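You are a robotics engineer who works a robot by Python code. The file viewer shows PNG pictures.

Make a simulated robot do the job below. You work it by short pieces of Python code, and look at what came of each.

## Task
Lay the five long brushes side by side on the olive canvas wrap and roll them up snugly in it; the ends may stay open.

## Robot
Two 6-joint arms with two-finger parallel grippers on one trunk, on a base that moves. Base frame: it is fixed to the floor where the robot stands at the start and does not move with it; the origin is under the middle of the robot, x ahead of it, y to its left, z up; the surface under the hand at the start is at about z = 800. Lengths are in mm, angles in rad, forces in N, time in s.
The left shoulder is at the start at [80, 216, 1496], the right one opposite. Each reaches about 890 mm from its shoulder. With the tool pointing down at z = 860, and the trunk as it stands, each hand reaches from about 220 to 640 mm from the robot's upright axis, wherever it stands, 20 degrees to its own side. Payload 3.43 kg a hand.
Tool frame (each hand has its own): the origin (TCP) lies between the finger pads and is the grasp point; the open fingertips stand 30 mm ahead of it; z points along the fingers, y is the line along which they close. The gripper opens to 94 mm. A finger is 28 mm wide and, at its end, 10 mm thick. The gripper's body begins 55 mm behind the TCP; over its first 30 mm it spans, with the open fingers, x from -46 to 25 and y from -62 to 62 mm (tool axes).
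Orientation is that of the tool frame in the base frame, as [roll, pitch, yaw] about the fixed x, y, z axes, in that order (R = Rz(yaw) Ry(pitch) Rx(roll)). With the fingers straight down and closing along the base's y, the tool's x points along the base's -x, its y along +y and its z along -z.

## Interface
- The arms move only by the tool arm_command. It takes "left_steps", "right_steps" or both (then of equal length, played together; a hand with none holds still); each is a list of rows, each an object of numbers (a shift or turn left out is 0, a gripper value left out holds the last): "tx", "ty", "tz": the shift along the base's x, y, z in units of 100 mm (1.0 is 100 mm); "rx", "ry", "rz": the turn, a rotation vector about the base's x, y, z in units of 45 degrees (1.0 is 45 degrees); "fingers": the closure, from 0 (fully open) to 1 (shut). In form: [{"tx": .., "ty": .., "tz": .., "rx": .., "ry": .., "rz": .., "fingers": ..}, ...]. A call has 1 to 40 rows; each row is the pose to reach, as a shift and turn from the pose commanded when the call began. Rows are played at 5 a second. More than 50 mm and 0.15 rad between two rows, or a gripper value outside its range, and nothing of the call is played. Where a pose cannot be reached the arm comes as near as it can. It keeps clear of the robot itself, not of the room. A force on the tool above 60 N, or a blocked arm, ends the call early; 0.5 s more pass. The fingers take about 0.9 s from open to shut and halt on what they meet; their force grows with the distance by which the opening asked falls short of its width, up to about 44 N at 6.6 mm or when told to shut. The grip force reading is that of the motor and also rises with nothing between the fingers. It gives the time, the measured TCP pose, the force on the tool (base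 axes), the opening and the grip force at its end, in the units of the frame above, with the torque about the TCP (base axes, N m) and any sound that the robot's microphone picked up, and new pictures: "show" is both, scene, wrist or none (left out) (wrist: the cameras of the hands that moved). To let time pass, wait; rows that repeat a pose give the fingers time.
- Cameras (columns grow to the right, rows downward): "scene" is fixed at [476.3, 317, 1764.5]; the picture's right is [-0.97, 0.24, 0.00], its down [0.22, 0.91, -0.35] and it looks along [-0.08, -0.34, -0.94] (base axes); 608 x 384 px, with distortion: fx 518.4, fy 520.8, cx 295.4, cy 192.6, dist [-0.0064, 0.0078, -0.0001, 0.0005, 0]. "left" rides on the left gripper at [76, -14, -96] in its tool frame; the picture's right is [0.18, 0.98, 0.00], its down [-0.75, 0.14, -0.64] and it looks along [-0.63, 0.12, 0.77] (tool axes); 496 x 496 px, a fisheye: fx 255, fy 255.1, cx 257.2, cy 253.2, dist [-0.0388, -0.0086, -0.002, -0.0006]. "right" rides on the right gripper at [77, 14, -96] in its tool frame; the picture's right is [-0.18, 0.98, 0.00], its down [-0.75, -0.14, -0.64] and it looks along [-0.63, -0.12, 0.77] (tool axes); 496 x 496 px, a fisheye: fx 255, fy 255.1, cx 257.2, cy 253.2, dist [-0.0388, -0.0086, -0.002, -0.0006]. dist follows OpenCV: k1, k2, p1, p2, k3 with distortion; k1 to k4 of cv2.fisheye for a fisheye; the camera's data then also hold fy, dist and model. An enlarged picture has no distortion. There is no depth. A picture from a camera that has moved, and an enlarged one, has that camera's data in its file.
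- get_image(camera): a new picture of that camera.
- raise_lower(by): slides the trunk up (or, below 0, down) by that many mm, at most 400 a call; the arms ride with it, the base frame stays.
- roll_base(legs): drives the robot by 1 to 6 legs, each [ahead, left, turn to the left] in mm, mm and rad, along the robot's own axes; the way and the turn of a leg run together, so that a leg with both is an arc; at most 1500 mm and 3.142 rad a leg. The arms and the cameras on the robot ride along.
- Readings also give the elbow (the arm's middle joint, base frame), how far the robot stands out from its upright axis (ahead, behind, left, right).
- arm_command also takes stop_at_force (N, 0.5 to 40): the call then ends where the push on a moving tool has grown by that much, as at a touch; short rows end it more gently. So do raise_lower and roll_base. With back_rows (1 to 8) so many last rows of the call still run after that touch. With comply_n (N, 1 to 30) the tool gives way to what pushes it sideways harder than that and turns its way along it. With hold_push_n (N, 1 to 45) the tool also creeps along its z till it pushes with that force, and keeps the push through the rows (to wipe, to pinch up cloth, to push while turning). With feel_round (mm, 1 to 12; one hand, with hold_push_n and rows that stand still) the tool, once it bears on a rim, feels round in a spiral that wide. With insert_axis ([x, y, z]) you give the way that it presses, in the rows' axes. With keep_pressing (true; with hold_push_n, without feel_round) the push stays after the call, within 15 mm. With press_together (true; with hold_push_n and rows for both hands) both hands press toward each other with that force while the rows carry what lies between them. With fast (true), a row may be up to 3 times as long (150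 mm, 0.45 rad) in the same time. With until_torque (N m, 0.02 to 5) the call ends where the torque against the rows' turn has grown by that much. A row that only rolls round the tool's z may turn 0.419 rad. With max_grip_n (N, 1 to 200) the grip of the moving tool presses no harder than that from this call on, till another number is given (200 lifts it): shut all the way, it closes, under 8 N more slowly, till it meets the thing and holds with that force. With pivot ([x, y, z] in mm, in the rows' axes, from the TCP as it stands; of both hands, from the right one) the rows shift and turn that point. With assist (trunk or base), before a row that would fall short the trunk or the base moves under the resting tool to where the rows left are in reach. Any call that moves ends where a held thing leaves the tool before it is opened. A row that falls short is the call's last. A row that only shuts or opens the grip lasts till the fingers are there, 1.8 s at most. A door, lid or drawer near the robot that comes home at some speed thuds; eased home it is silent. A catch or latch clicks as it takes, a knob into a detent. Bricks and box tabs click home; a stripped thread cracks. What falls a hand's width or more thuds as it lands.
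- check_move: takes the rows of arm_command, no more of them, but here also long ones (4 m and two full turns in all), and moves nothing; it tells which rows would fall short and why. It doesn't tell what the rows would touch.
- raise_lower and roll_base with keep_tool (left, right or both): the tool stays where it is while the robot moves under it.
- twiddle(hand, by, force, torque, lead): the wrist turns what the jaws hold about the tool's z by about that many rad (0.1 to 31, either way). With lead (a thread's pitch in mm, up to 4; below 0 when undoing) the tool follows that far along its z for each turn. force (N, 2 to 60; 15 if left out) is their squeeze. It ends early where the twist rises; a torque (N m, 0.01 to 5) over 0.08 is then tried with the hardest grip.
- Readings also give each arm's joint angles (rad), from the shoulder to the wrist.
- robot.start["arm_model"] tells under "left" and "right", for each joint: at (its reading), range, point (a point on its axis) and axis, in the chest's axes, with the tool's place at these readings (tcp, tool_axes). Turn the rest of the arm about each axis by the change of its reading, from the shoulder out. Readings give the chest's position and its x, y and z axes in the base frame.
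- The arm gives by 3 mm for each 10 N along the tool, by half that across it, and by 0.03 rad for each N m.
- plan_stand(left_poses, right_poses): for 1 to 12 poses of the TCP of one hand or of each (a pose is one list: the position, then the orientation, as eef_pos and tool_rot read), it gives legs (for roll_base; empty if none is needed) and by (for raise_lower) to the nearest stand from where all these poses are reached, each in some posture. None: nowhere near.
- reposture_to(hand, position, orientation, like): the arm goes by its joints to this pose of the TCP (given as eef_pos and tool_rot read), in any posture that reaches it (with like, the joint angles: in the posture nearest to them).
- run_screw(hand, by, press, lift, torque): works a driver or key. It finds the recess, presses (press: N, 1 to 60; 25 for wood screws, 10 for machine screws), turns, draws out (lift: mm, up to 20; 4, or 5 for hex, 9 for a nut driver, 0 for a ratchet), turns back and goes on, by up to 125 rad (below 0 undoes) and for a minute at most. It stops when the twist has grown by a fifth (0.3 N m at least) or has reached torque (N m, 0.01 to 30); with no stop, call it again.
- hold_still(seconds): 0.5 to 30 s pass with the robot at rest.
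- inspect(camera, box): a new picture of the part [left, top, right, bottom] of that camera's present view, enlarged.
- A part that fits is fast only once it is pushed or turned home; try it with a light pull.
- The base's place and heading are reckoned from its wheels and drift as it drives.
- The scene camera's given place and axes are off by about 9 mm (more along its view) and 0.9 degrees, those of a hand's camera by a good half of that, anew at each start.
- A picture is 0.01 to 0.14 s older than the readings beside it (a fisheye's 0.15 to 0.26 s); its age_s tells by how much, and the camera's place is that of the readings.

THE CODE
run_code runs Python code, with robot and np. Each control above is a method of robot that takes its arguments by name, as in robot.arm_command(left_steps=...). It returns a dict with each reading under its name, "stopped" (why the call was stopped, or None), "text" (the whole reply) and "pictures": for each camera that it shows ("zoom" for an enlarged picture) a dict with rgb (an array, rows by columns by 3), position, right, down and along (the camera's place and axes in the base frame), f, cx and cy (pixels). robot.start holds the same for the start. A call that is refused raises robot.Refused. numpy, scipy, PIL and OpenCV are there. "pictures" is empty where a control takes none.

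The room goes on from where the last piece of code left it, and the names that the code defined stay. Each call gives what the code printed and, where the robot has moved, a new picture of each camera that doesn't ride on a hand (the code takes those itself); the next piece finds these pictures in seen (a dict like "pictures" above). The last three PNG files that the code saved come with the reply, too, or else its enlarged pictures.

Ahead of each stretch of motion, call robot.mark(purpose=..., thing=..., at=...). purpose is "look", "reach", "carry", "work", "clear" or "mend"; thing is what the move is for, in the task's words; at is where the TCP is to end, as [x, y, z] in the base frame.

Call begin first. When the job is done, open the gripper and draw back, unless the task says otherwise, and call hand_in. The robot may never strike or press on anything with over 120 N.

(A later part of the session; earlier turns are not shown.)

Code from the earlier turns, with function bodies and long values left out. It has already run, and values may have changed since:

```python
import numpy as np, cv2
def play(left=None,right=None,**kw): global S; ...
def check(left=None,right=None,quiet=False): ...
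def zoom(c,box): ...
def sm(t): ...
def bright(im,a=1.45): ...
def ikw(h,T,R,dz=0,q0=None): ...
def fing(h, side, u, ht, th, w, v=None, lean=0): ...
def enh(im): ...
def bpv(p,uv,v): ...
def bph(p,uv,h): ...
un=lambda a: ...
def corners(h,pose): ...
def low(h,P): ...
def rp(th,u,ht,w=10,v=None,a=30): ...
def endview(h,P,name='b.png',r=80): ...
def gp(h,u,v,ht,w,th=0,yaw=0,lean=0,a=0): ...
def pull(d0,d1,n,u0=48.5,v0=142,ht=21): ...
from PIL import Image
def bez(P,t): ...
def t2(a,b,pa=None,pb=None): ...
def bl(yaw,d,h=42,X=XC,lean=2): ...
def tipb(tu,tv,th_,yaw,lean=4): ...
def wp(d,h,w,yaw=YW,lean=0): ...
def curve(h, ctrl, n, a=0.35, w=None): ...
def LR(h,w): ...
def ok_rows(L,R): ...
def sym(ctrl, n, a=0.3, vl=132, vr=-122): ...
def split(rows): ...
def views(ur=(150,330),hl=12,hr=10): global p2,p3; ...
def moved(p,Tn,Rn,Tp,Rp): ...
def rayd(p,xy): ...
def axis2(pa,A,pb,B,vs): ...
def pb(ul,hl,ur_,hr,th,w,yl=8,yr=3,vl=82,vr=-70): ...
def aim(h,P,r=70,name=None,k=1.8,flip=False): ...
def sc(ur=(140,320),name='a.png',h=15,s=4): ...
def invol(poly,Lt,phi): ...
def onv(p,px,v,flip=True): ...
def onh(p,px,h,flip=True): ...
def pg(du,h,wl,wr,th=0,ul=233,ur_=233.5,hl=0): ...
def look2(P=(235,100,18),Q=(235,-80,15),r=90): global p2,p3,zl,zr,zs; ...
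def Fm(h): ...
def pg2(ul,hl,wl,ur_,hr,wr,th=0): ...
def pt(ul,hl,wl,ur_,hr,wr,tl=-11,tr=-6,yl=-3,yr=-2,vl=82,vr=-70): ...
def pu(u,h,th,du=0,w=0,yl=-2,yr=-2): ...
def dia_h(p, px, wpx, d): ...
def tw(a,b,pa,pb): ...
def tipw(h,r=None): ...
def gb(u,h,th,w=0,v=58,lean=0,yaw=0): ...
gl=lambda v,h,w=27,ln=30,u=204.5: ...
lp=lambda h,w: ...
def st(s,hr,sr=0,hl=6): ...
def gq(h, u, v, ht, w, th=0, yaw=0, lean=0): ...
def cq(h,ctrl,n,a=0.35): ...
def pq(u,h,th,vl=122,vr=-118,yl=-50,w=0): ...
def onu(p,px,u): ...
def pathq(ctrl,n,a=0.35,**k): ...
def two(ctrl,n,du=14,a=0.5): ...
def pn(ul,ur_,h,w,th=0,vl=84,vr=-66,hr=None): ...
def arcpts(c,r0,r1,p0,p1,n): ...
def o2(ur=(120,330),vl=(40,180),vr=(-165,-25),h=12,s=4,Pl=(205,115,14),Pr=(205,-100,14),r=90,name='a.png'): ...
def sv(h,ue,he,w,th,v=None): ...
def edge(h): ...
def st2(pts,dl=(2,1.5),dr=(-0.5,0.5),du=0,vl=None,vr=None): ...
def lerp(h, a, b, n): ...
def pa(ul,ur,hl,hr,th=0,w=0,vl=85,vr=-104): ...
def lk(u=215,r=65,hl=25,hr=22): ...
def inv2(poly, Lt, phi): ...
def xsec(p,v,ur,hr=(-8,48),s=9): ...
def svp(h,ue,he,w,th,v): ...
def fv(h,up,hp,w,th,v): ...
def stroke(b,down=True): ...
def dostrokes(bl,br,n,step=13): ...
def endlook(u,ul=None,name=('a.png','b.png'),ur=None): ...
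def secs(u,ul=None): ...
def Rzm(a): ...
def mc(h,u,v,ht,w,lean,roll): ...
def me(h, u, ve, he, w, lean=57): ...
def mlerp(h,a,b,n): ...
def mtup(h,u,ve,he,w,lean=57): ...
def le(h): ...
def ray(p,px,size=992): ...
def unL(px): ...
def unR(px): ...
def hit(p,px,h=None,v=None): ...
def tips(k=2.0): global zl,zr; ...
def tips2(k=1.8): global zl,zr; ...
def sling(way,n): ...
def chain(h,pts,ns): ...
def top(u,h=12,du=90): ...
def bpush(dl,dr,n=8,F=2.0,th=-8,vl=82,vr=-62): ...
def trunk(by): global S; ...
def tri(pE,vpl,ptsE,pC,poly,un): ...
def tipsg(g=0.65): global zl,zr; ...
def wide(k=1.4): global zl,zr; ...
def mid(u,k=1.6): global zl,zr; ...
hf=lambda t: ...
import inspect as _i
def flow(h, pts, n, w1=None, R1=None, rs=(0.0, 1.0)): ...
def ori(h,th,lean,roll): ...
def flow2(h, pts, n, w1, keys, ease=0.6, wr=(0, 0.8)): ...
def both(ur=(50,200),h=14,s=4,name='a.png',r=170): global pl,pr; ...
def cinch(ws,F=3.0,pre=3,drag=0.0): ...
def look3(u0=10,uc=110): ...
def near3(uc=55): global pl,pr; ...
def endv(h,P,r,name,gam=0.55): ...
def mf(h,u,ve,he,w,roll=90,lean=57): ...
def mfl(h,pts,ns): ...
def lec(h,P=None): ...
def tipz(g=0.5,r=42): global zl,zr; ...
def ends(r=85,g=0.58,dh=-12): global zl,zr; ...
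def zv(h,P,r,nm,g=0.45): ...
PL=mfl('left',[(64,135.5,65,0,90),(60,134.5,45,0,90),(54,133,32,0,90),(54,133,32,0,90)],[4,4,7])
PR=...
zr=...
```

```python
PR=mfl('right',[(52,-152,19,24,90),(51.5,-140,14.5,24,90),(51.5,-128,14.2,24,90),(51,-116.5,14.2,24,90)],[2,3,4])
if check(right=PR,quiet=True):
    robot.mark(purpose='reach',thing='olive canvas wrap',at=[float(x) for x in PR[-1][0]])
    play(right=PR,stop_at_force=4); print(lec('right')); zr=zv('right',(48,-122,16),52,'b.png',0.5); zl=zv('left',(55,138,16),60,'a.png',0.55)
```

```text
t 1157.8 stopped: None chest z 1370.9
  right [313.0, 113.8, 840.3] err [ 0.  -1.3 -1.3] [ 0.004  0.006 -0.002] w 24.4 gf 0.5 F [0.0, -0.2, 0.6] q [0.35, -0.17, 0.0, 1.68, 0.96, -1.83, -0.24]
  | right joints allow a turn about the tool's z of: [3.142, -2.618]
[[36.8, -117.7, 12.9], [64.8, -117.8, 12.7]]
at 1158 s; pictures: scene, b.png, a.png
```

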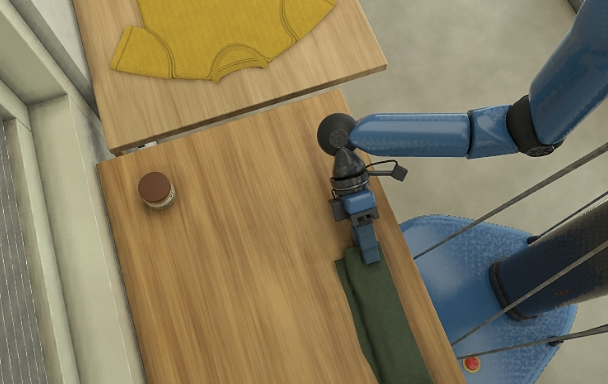

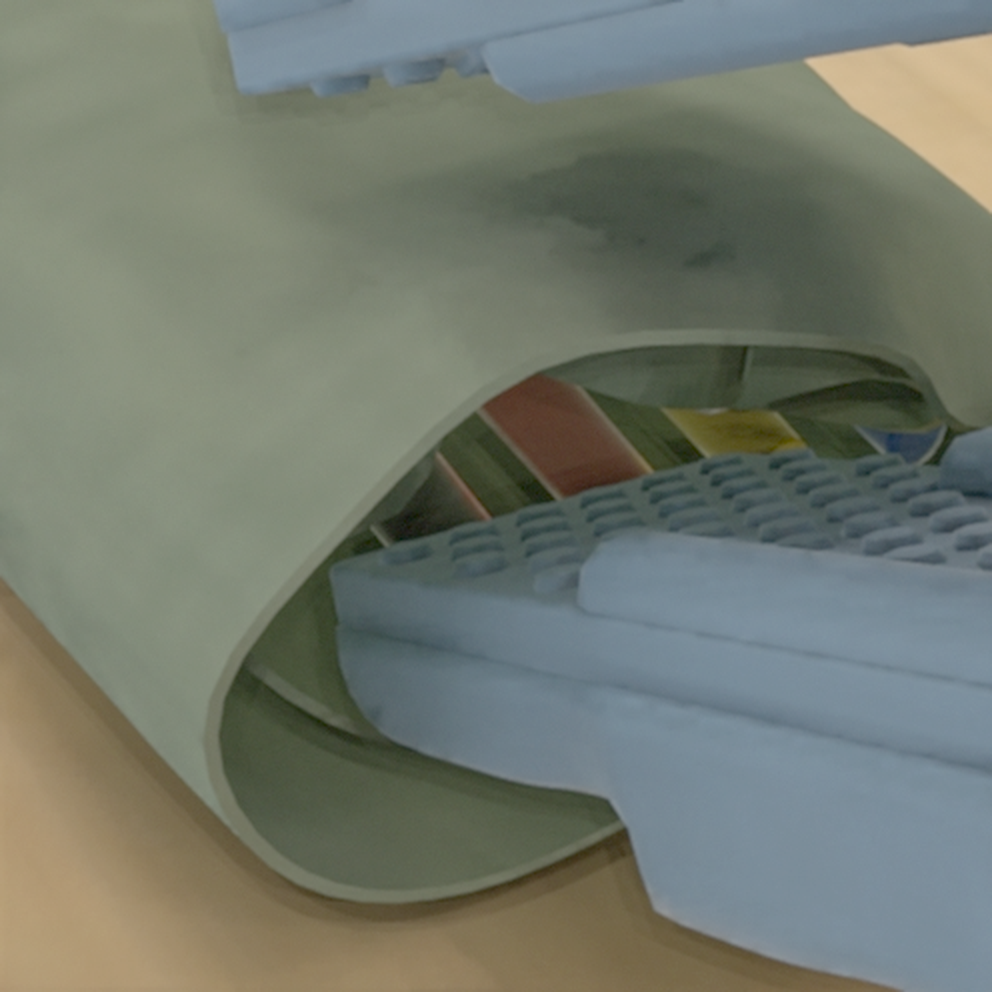

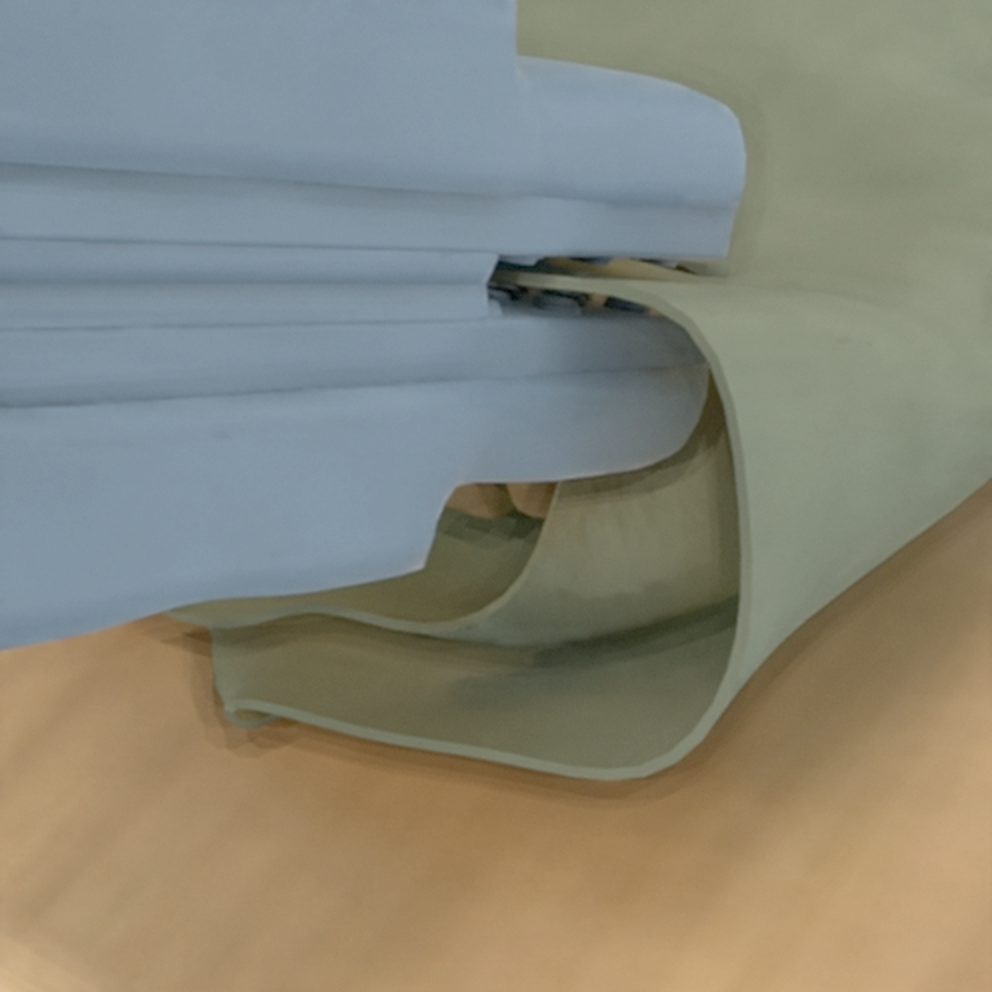

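```python
for nm,px,hs in (('flap lo',(600,388),(17,20,23)),('flap lo',(680,406),(17,20,23)),('white',(710,410),(14,17,20)),('over black',(420,475),(13,15,17)),('outer',(700,337),(24,27,30)),('in edge',(255,665),(5,8,11))):
    print(nm,[hit(zr,unR(px),h=h).tolist() for h in hs])
PR=mfl('right',[(51,-116.5,14.2,24,90),(48.5,-117,19,24,90),(47,-116,23,24,90)],[2,2])
if check(right=PR,quiet=True):
    play(right=PR); print(lec('right')); zr=zv('right',(46,-120,20),52,'b.png',0.5)
```

```text
flap lo [[55.4, -116.7, 17.0], [52.8, -120.2, 20.0], [50.1, -123.6, 23.0]]
flap lo [[59.0, -120.1, 17.0], [56.2, -123.4, 20.0], [53.4, -126.8, 23.0]]
white [[63.3, -117.8, 14.0], [60.5, -121.1, 17.0], [57.6, -124.4, 20.0]]
over black [[44.3, -115.7, 13.0], [42.9, -117.9, 15.0], [41.5, -120.2, 17.0]]
outer [[57.4, -122.6, 24.0], [54.4, -126.1, 27.0], [51.4, -129.7, 30.0]]
in edge [[33.2, -118.8, 5.0], [31.7, -121.7, 8.0], [30.1, -124.6, 11.0]]
t 1159.1 stopped: None chest z 1370.9
  right [308.2, 113.7, 849.4] err [-0.8 -1.6 -1. ] [ 0.004  0.006 -0.002] w 24.4 gf 0.0 F [-0.3, -0.5, -0.5] q [0.35, -0.19, 0.0, 1.72, 0.96, -1.84, -0.22]
  | right joints allow a turn about the tool's z of: [3.142, -2.793]
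[[32.0, -117.5, 22.0], [60.0, -117.5, 21.8]]
at 1159 s; pictures: scene, b.png
```

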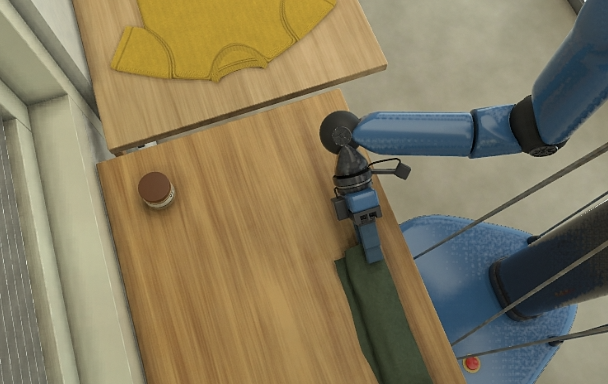

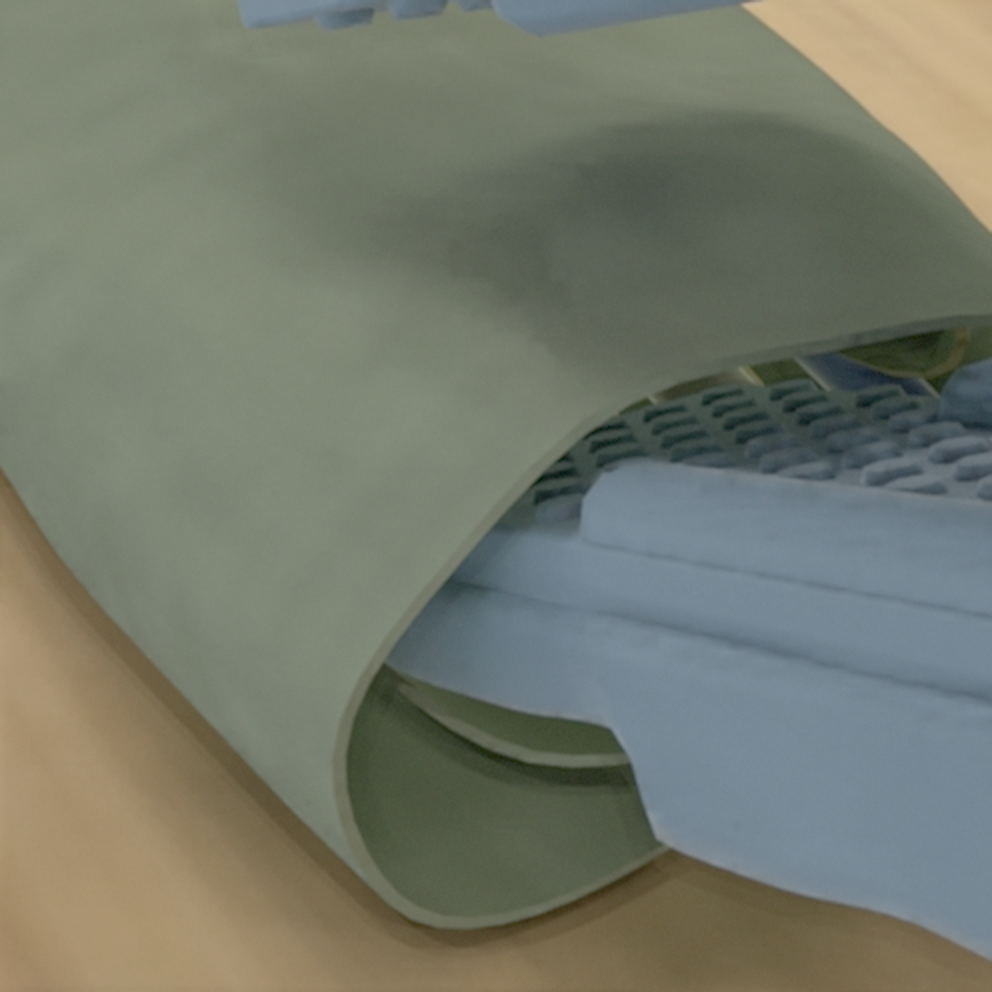

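```python
PR=mfl('right',[(47,-116,23,24,90),(47,-112,25.5,24,90),(47,-112,28,12,90),(47,-112.5,30,0,90),(47,-112.5,30,0,90)],[2,2,2,3])
if check(right=PR,quiet=True):
    play(right=PR); print(lec('right')); zr=zv('right',(46,-118,22),60,'b.png',0.5)
```

```text
t 1160.9 stopped: None chest z 1370.9
  right [308.1, 111.2, 845.4] err [-1.1 -1.1 -1.9] [ 0.002  0.005 -0.001] w 7.2 gf 7.9 F [-0.5, -0.2, -0.2] q [0.36, -0.18, 0.0, 1.71, 0.96, -1.84, -0.23]
  | right joints allow a turn about the tool's z of: [3.142, -2.618]
[[31.8, -115.4, 25.2], [59.8, -115.4, 25.0]]
at 1161 s; pictures: scene, b.png
```

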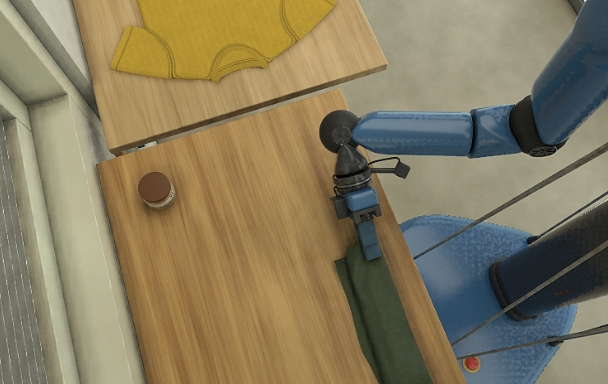

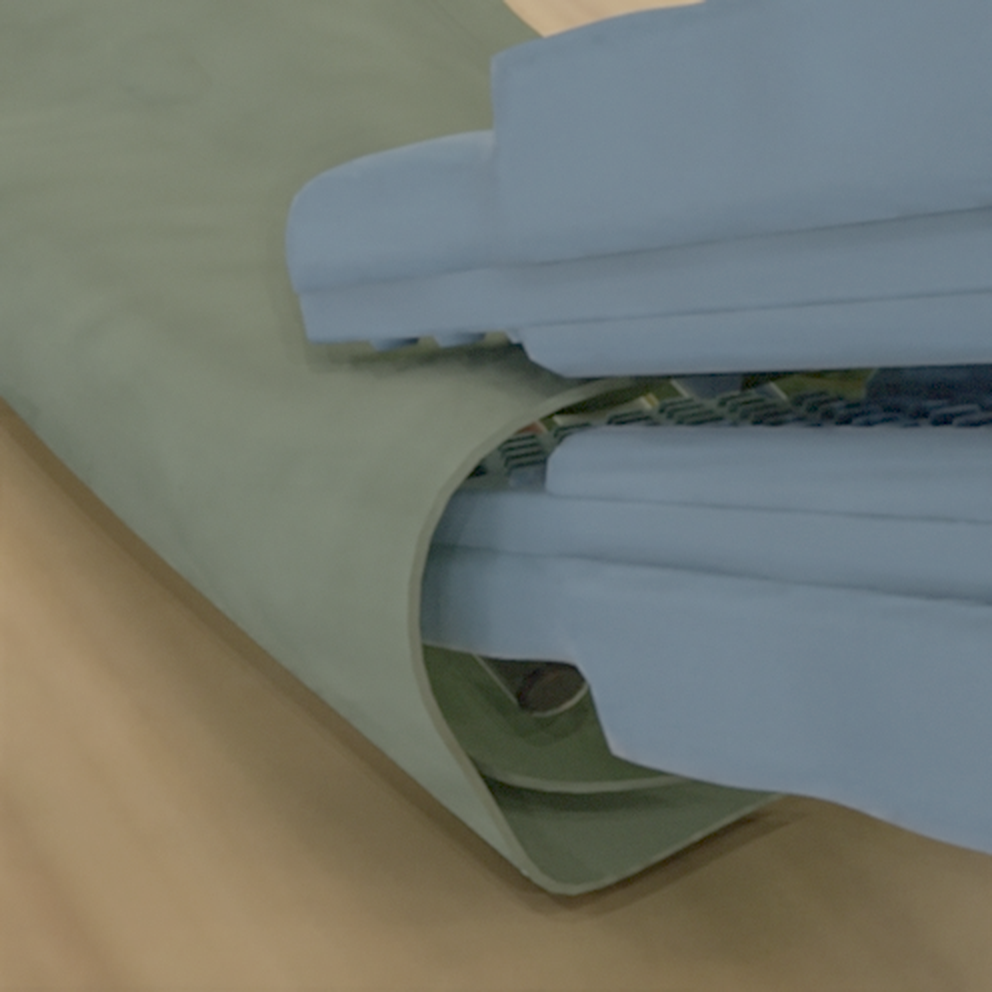

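```python
PR=mfl('right',[(47,-112.5,30,0,90),(47,-112.5,30,0,90),(49,-118,35,0,90)],[3,3])
if check(right=PR,quiet=True):
    robot.mark(purpose='work',thing='olive canvas wrap',at=[float(x) for x in PR[-1][0]])
    play(right=PR,max_grip_n=30); print(lec('right')); zr=zv('right',(48,-122,22),60,'b.png',0.5)
```

```text
t 1162.6 stopped: None chest z 1370.9
  right [310.9, 106.7, 850.8] err [-0.7 -0.2 -1.5] [ 0.004  0.005 -0.001] w 6.3 gf 26.8 F [-0.4, 2.5, -0.5] q [0.37, -0.18, 0.0, 1.72, 0.96, -1.87, -0.23]
  | right joints allow a turn about the tool's z of: [3.142, -2.618]
[[34.2, -119.8, 31.0], [62.2, -119.8, 30.9]]
at 1163 s; pictures: scene, b.png
```

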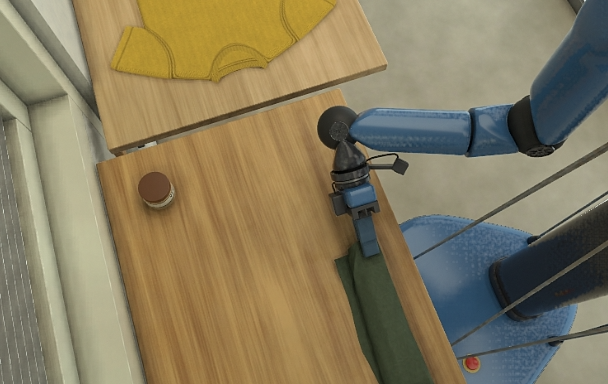

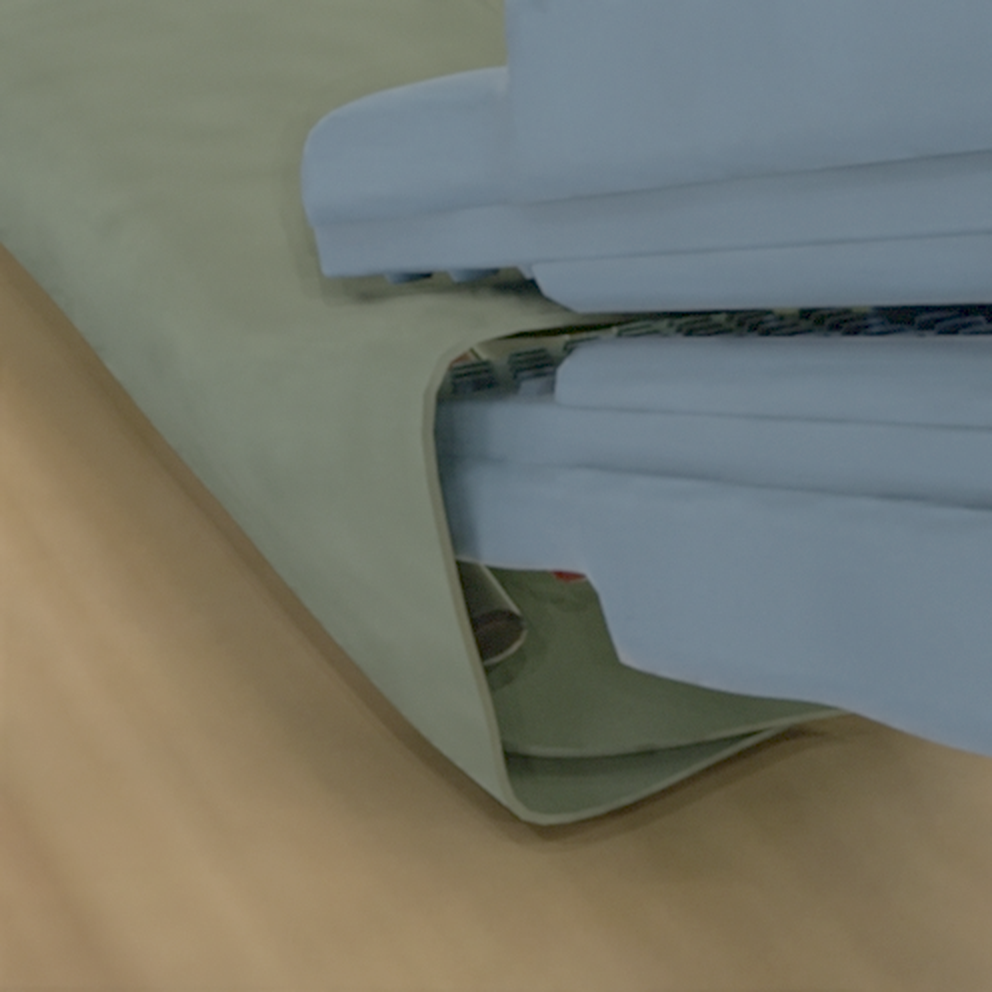

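```python
PL=mfl('left',[(54,133,32,0,90),(60,133.5,44,0,90),(66,133.5,56,0,90)],[3,4])
PR=mfl('right',[(49,-118,35,0,90),(58,-117.5,45,0,90),(66,-117.5,56,0,90)],[3,4])
if check(left=PL,right=PR,quiet=True):
    robot.mark(purpose='work',thing='olive canvas wrap',at=[float(x) for x in PL[-1][0]])
    play(left=PL,right=PR); print(lec('left'),lec('right')); ends(r=72,dh=-22,g=0.52)
```

```text
t 1168.5 stopped: None chest z 1370.9
  left [304.2, 408.4, 872.0] err [-1.7 -0.8 -1.3] [-0.007 -0.002  0.003] w 2.2 gf 43.7 F [-0.5, -2.1, -0.8] q [0.37, -0.14, 0.0, 1.75, 0.98, -1.9, -0.17]
  right [328.5, 108.9, 871.6] err [-0.   0.2 -1.7] [ 0.004  0.005 -0.001] w 6.3 gf 25.9 F [-0.1, 2.0, -1.1] q [0.35, -0.14, 0.0, 1.74, 0.98, -1.89, -0.16]
  | left joints allow a turn about the tool's z of: [2.793, -3.142]
  | right joints allow a turn about the tool's z of: [3.142, -2.793]
[[50.3, 133.3, 53.9], [78.3, 133.4, 53.9]] [[51.9, -118.9, 51.8], [79.9, -118.9, 51.7]]
at 1169 s; pictures: scene, a.png, b.png, c.png
```

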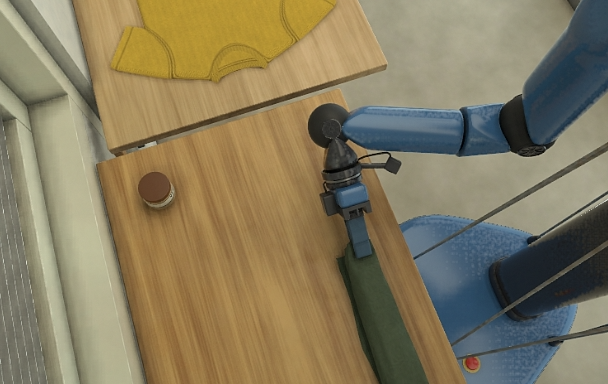

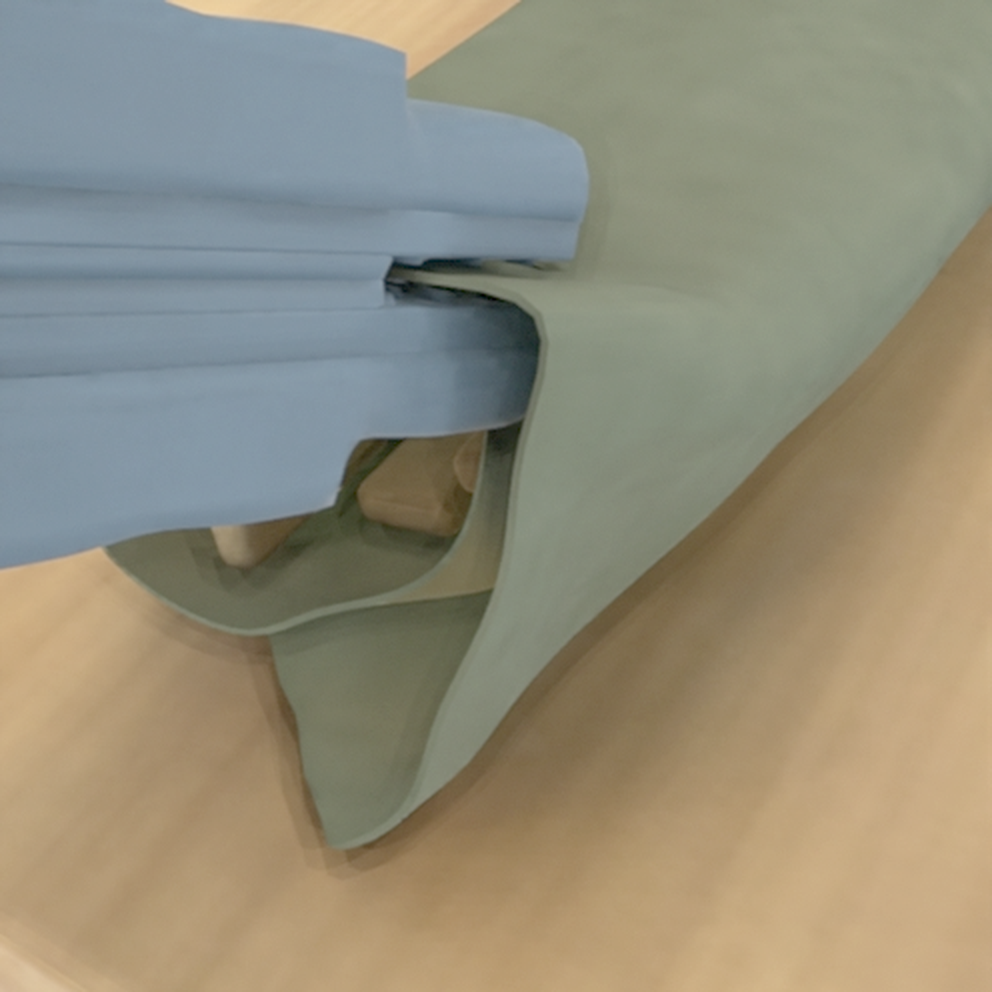

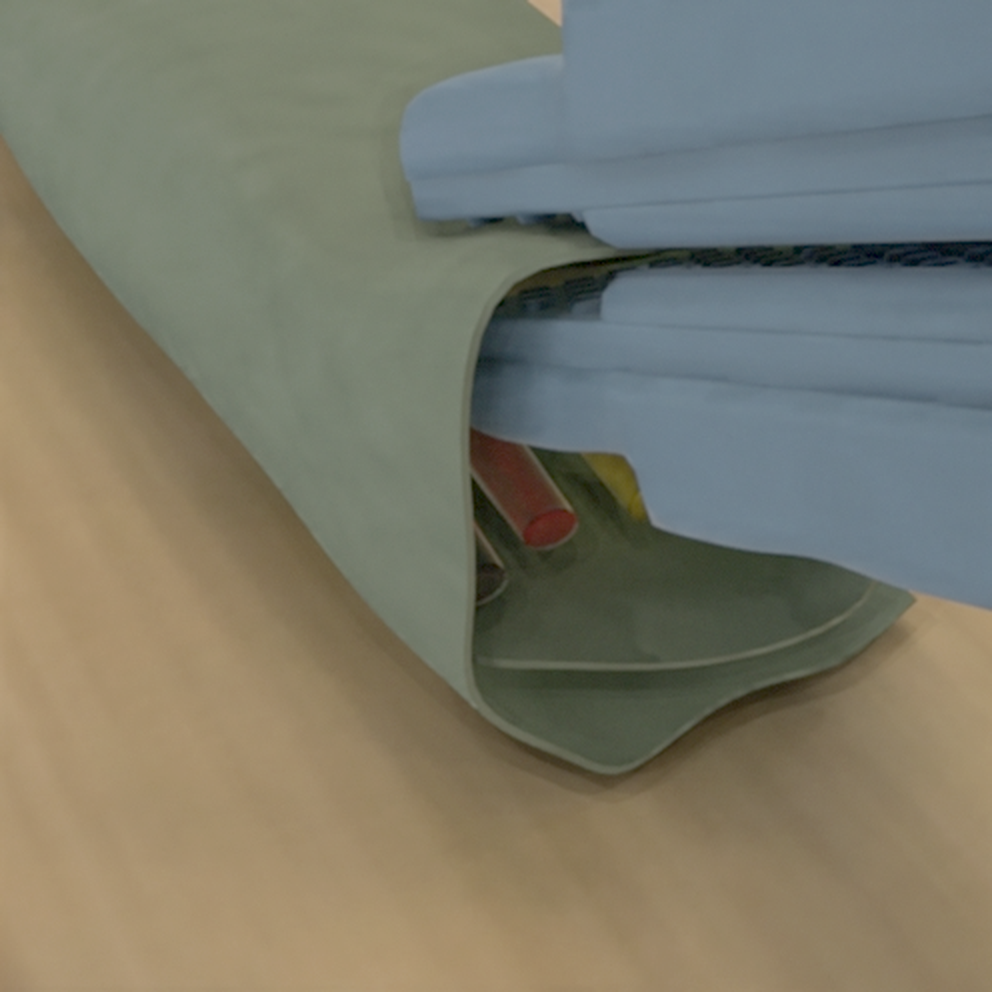

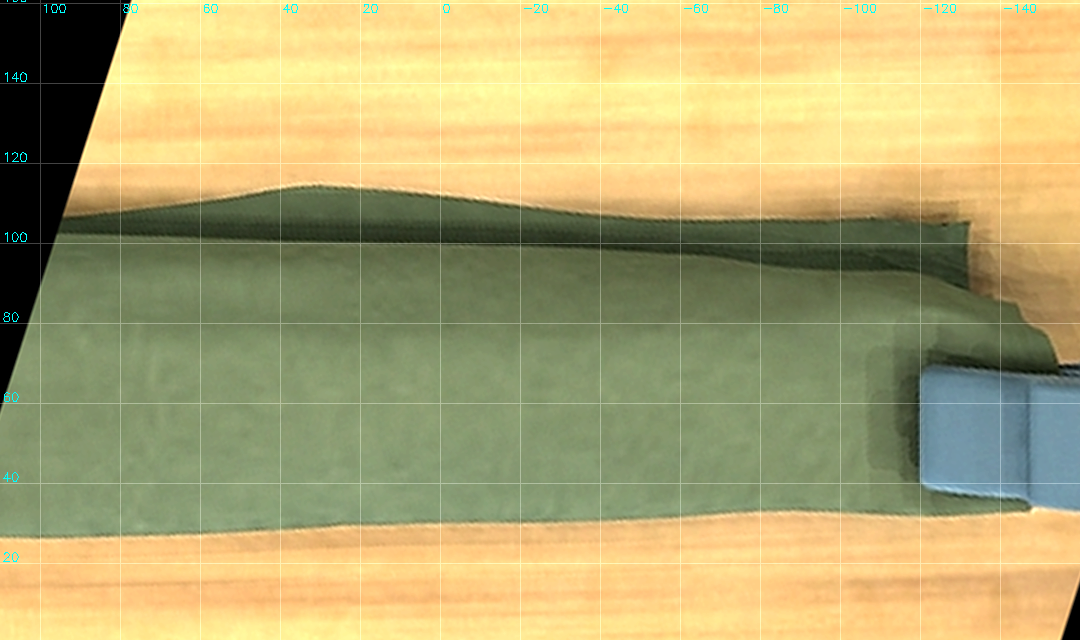

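```python
PL=mfl('left',[(66,133.5,56,0,90),(69,133.5,76,0,90)],[7])
PR=mfl('right',[(66,-117.5,56,0,90),(68,-117.5,76,0,90)],[7])
if check(left=PL,right=PR,quiet=True):
    robot.mark(purpose='work',thing='olive canvas wrap',at=[float(x) for x in PL[-1][0]])
    play(left=PL,right=PR); print(lec('left'),lec('right')); ends(r=76,dh=-34,g=0.52)
```

```text
t 1170.4 stopped: None chest z 1370.9
  left [308.5, 408.2, 892.2] err [-0.4 -1.2 -1.1] [-0.007 -0.001  0.003] w 2.2 gf 43.5 F [0.4, -2.5, -0.4] q [0.36, -0.13, 0.0, 1.8, 1.0, -1.93, -0.11]
  right [327.8, 108.6, 891.6] err [-2.7 -0.2 -1.7] [ 0.004  0.005 -0.001] w 6.3 gf 26.5 F [0.4, 1.6, 0.3] q [0.35, -0.14, 0.0, 1.81, 1.0, -1.92, -0.1]
  | left joints allow a turn about the tool's z of: [2.793, -2.967]
  | right joints allow a turn about the tool's z of: [2.967, -2.793]
[[54.6, 132.8, 74.1], [82.6, 132.9, 74.1]] [[51.2, -119.1, 71.8], [79.2, -119.2, 71.7]]
at 1170 s; pictures: scene, a.png, b.png, c.png
```

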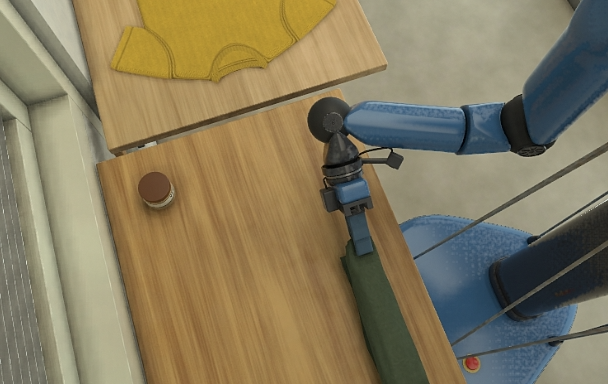

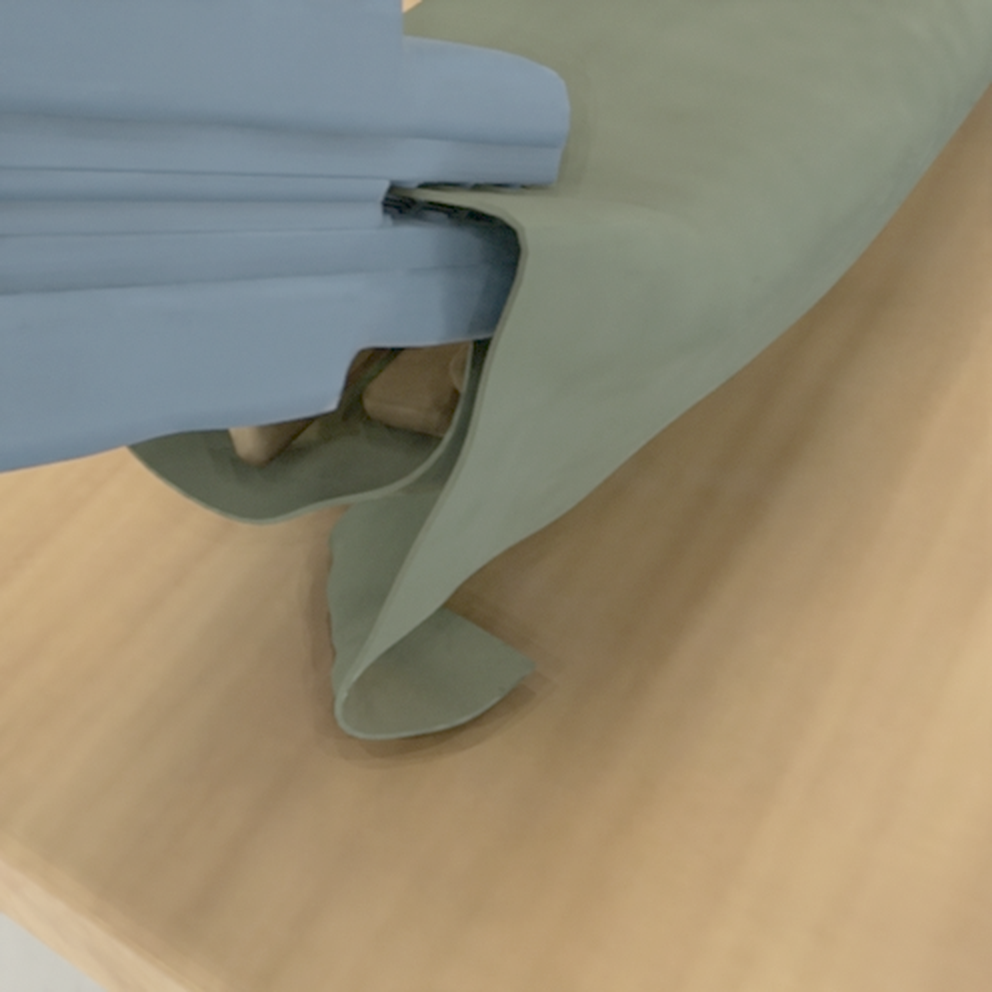

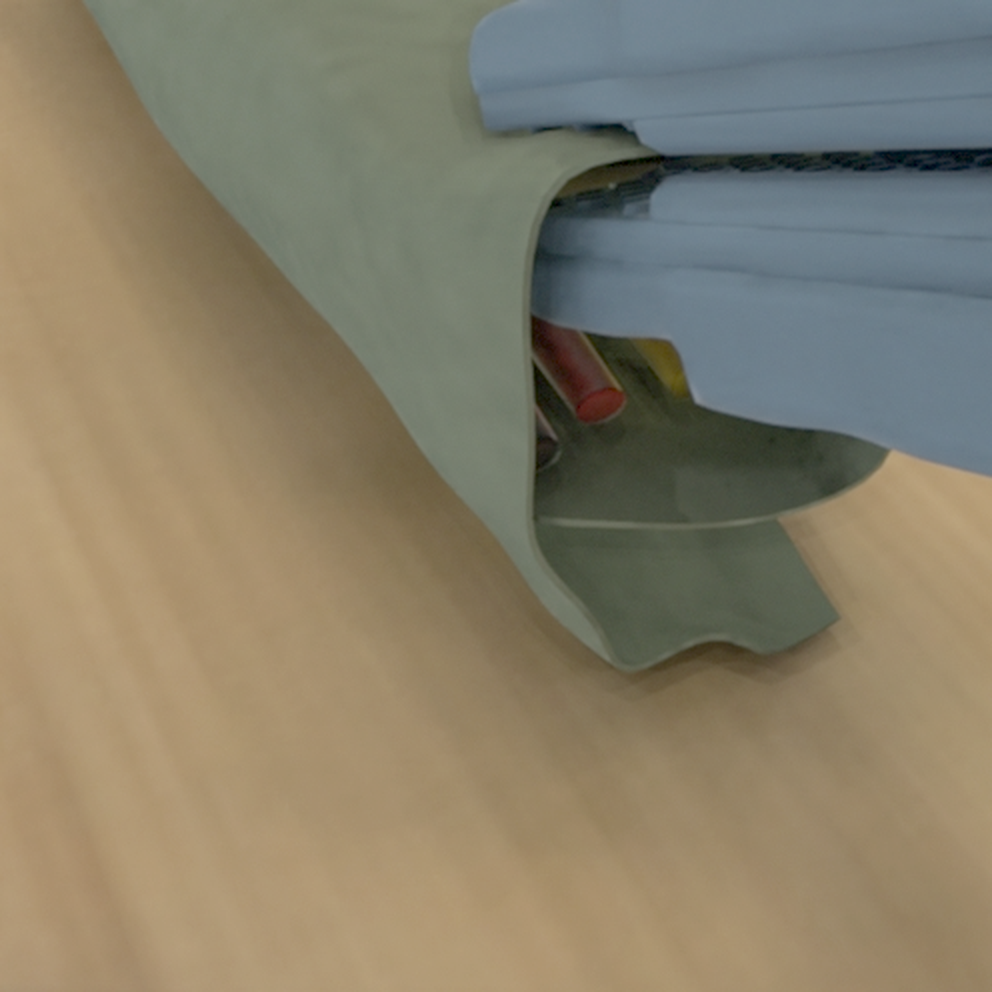

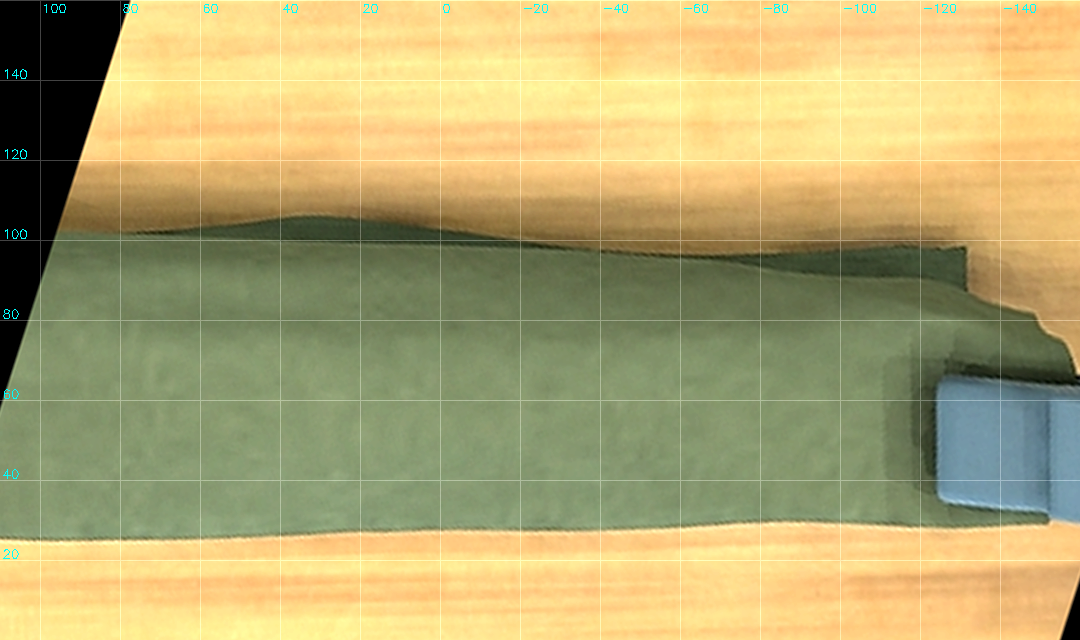

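```python
for nm,px in (('in bottom',(255,522)),('in far',(130,445)),('in mid',(380,495)),('in near',(455,430)),('blue/yellow',(255,460)),('red',(400,410))):
    print('L',nm,[hit(zl,unL(px),v=v).tolist() for v in (138,143,148)])
for nm,px in (('corner',(537,667)),('fold',(345,730)),('tail edge',(330,540))):
    print('L',nm,hit(zl,unL(px),h=2))
for nm,px in (('in bottom',(650,523)),('in far',(888,455)),('in near',(540,520)),('red',(600,403)),('black',(545,452))):
    print('R',nm,[hit(zr,unR(px),v=v).tolist() for v in (-118,-126,-134)])
for nm,px in (('corner',(838,617)),('ground',(630,670))):
    print('R',nm,hit(zr,unR(px),h=1))
z=zv('right',(70,-122,68),30,'a.png',0.4)
z=zoom('scene',[320,225,400,290]); Image.fromarray(bright(z['rgb'],1.8)).save('b.png')
```

```text
L in bottom [[97.6, 138.0, 19.3], [91.4, 143.0, 26.8], [85.3, 148.0, 34.4]]
L in far [[118.5, 138.0, 24.1], [111.1, 143.0, 31.3], [103.8, 148.0, 38.6]]
L in mid [[74.9, 138.0, 34.3], [70.1, 143.0, 41.0], [65.3, 148.0, 47.6]]
L in near [[62.5, 138.0, 49.1], [58.5, 143.0, 54.9], [54.4, 148.0, 60.7]]
L blue/yellow [[94.1, 138.0, 31.6], [88.2, 143.0, 38.4], [82.3, 148.0, 45.2]]
L red [[69.3, 138.0, 49.2], [64.8, 143.0, 55.0], [60.3, 148.0, 60.8]]
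L corner [ 63.9 129.3   2. ]
L fold [ 79.4 148.7   2. ]
L tail edge [ 99.5 124.3   2. ]
R in bottom [[78.8, -118.0, 15.0], [72.4, -126.0, 26.1], [66.1, -134.0, 37.3]]
R in far [[120.7, -118.0, 8.0], [110.8, -126.0, 19.7], [100.9, -134.0, 31.5]]
R in near [[62.8, -118.0, 23.7], [57.8, -126.0, 34.2], [52.8, -134.0, 44.6]]
R red [[68.7, -118.0, 39.7], [63.2, -126.0, 48.8], [57.8, -134.0, 57.9]]
R black [[62.4, -118.0, 34.9], [57.4, -126.0, 44.4], [52.5, -134.0, 53.9]]
R corner [ 100.6 -134.     1. ]
R ground [  72.2 -127.5    1. ]
at 1170 s; pictures: a.png, b.png
```

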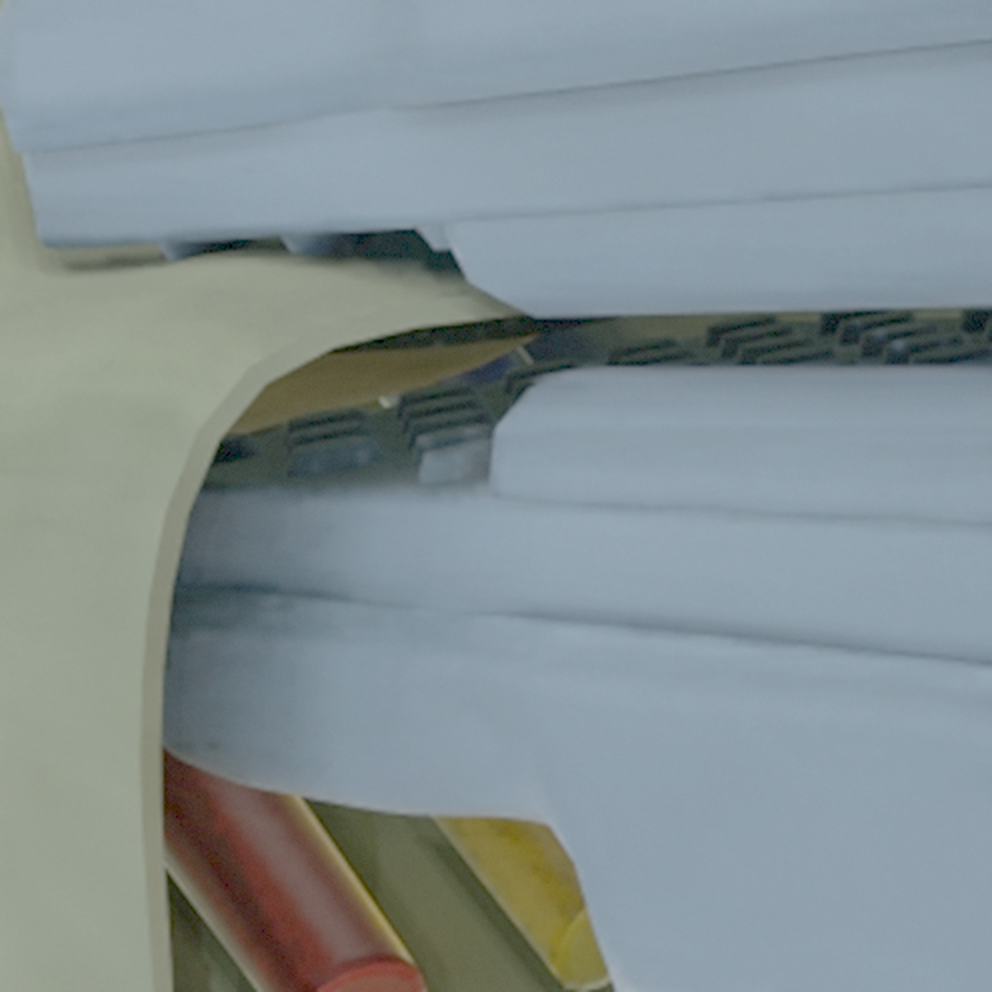

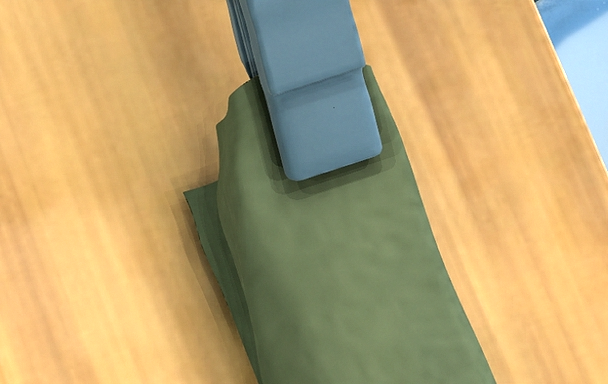

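```python
way=sling([(68.5,76),(55,66),(42,58),(34,51)],11)
PL=[mf('left',u+0.5,133.3,h,0) for u,h in way]; PR=[mf('right',u,-117.5,h,0) for u,h in way]
if check(left=PL,right=PR,quiet=True):
    robot.mark(purpose='work',thing='olive canvas wrap',at=[float(x) for x in PL[-1][0]])
    play(left=PL,right=PR); print(lec('left'),lec('right')); ends(r=80,dh=-22,g=0.55)
```

```text
t 1173.1 stopped: None chest z 1370.9
  left [272.8, 405.2, 867.2] err [-1.7 -1.4 -1.1] [-0.007 -0.002  0.003] w 2.2 gf 44.1 F [0.7, -1.3, 0.8] q [0.41, -0.22, 0.0, 1.81, 0.97, -1.92, -0.21]
  right [295.7, 106.9, 867.7] err [-0.9  0.6 -0.6] [ 0.002  0.005 -0.001] w 6.3 gf 27.1 F [-0.2, 1.1, -0.1] q [0.39, -0.22, 0.0, 1.81, 0.97, -1.91, -0.2]
  | left joints allow a turn about the tool's z of: [2.793, -3.142]
  | right joints allow a turn about the tool's z of: [3.142, -2.793]
[[18.8, 132.5, 49.1], [46.8, 132.6, 49.1]] [[19.1, -118.5, 47.9], [47.1, -118.5, 47.7]]
at 1173 s; pictures: scene, a.png, b.png, c.png
```

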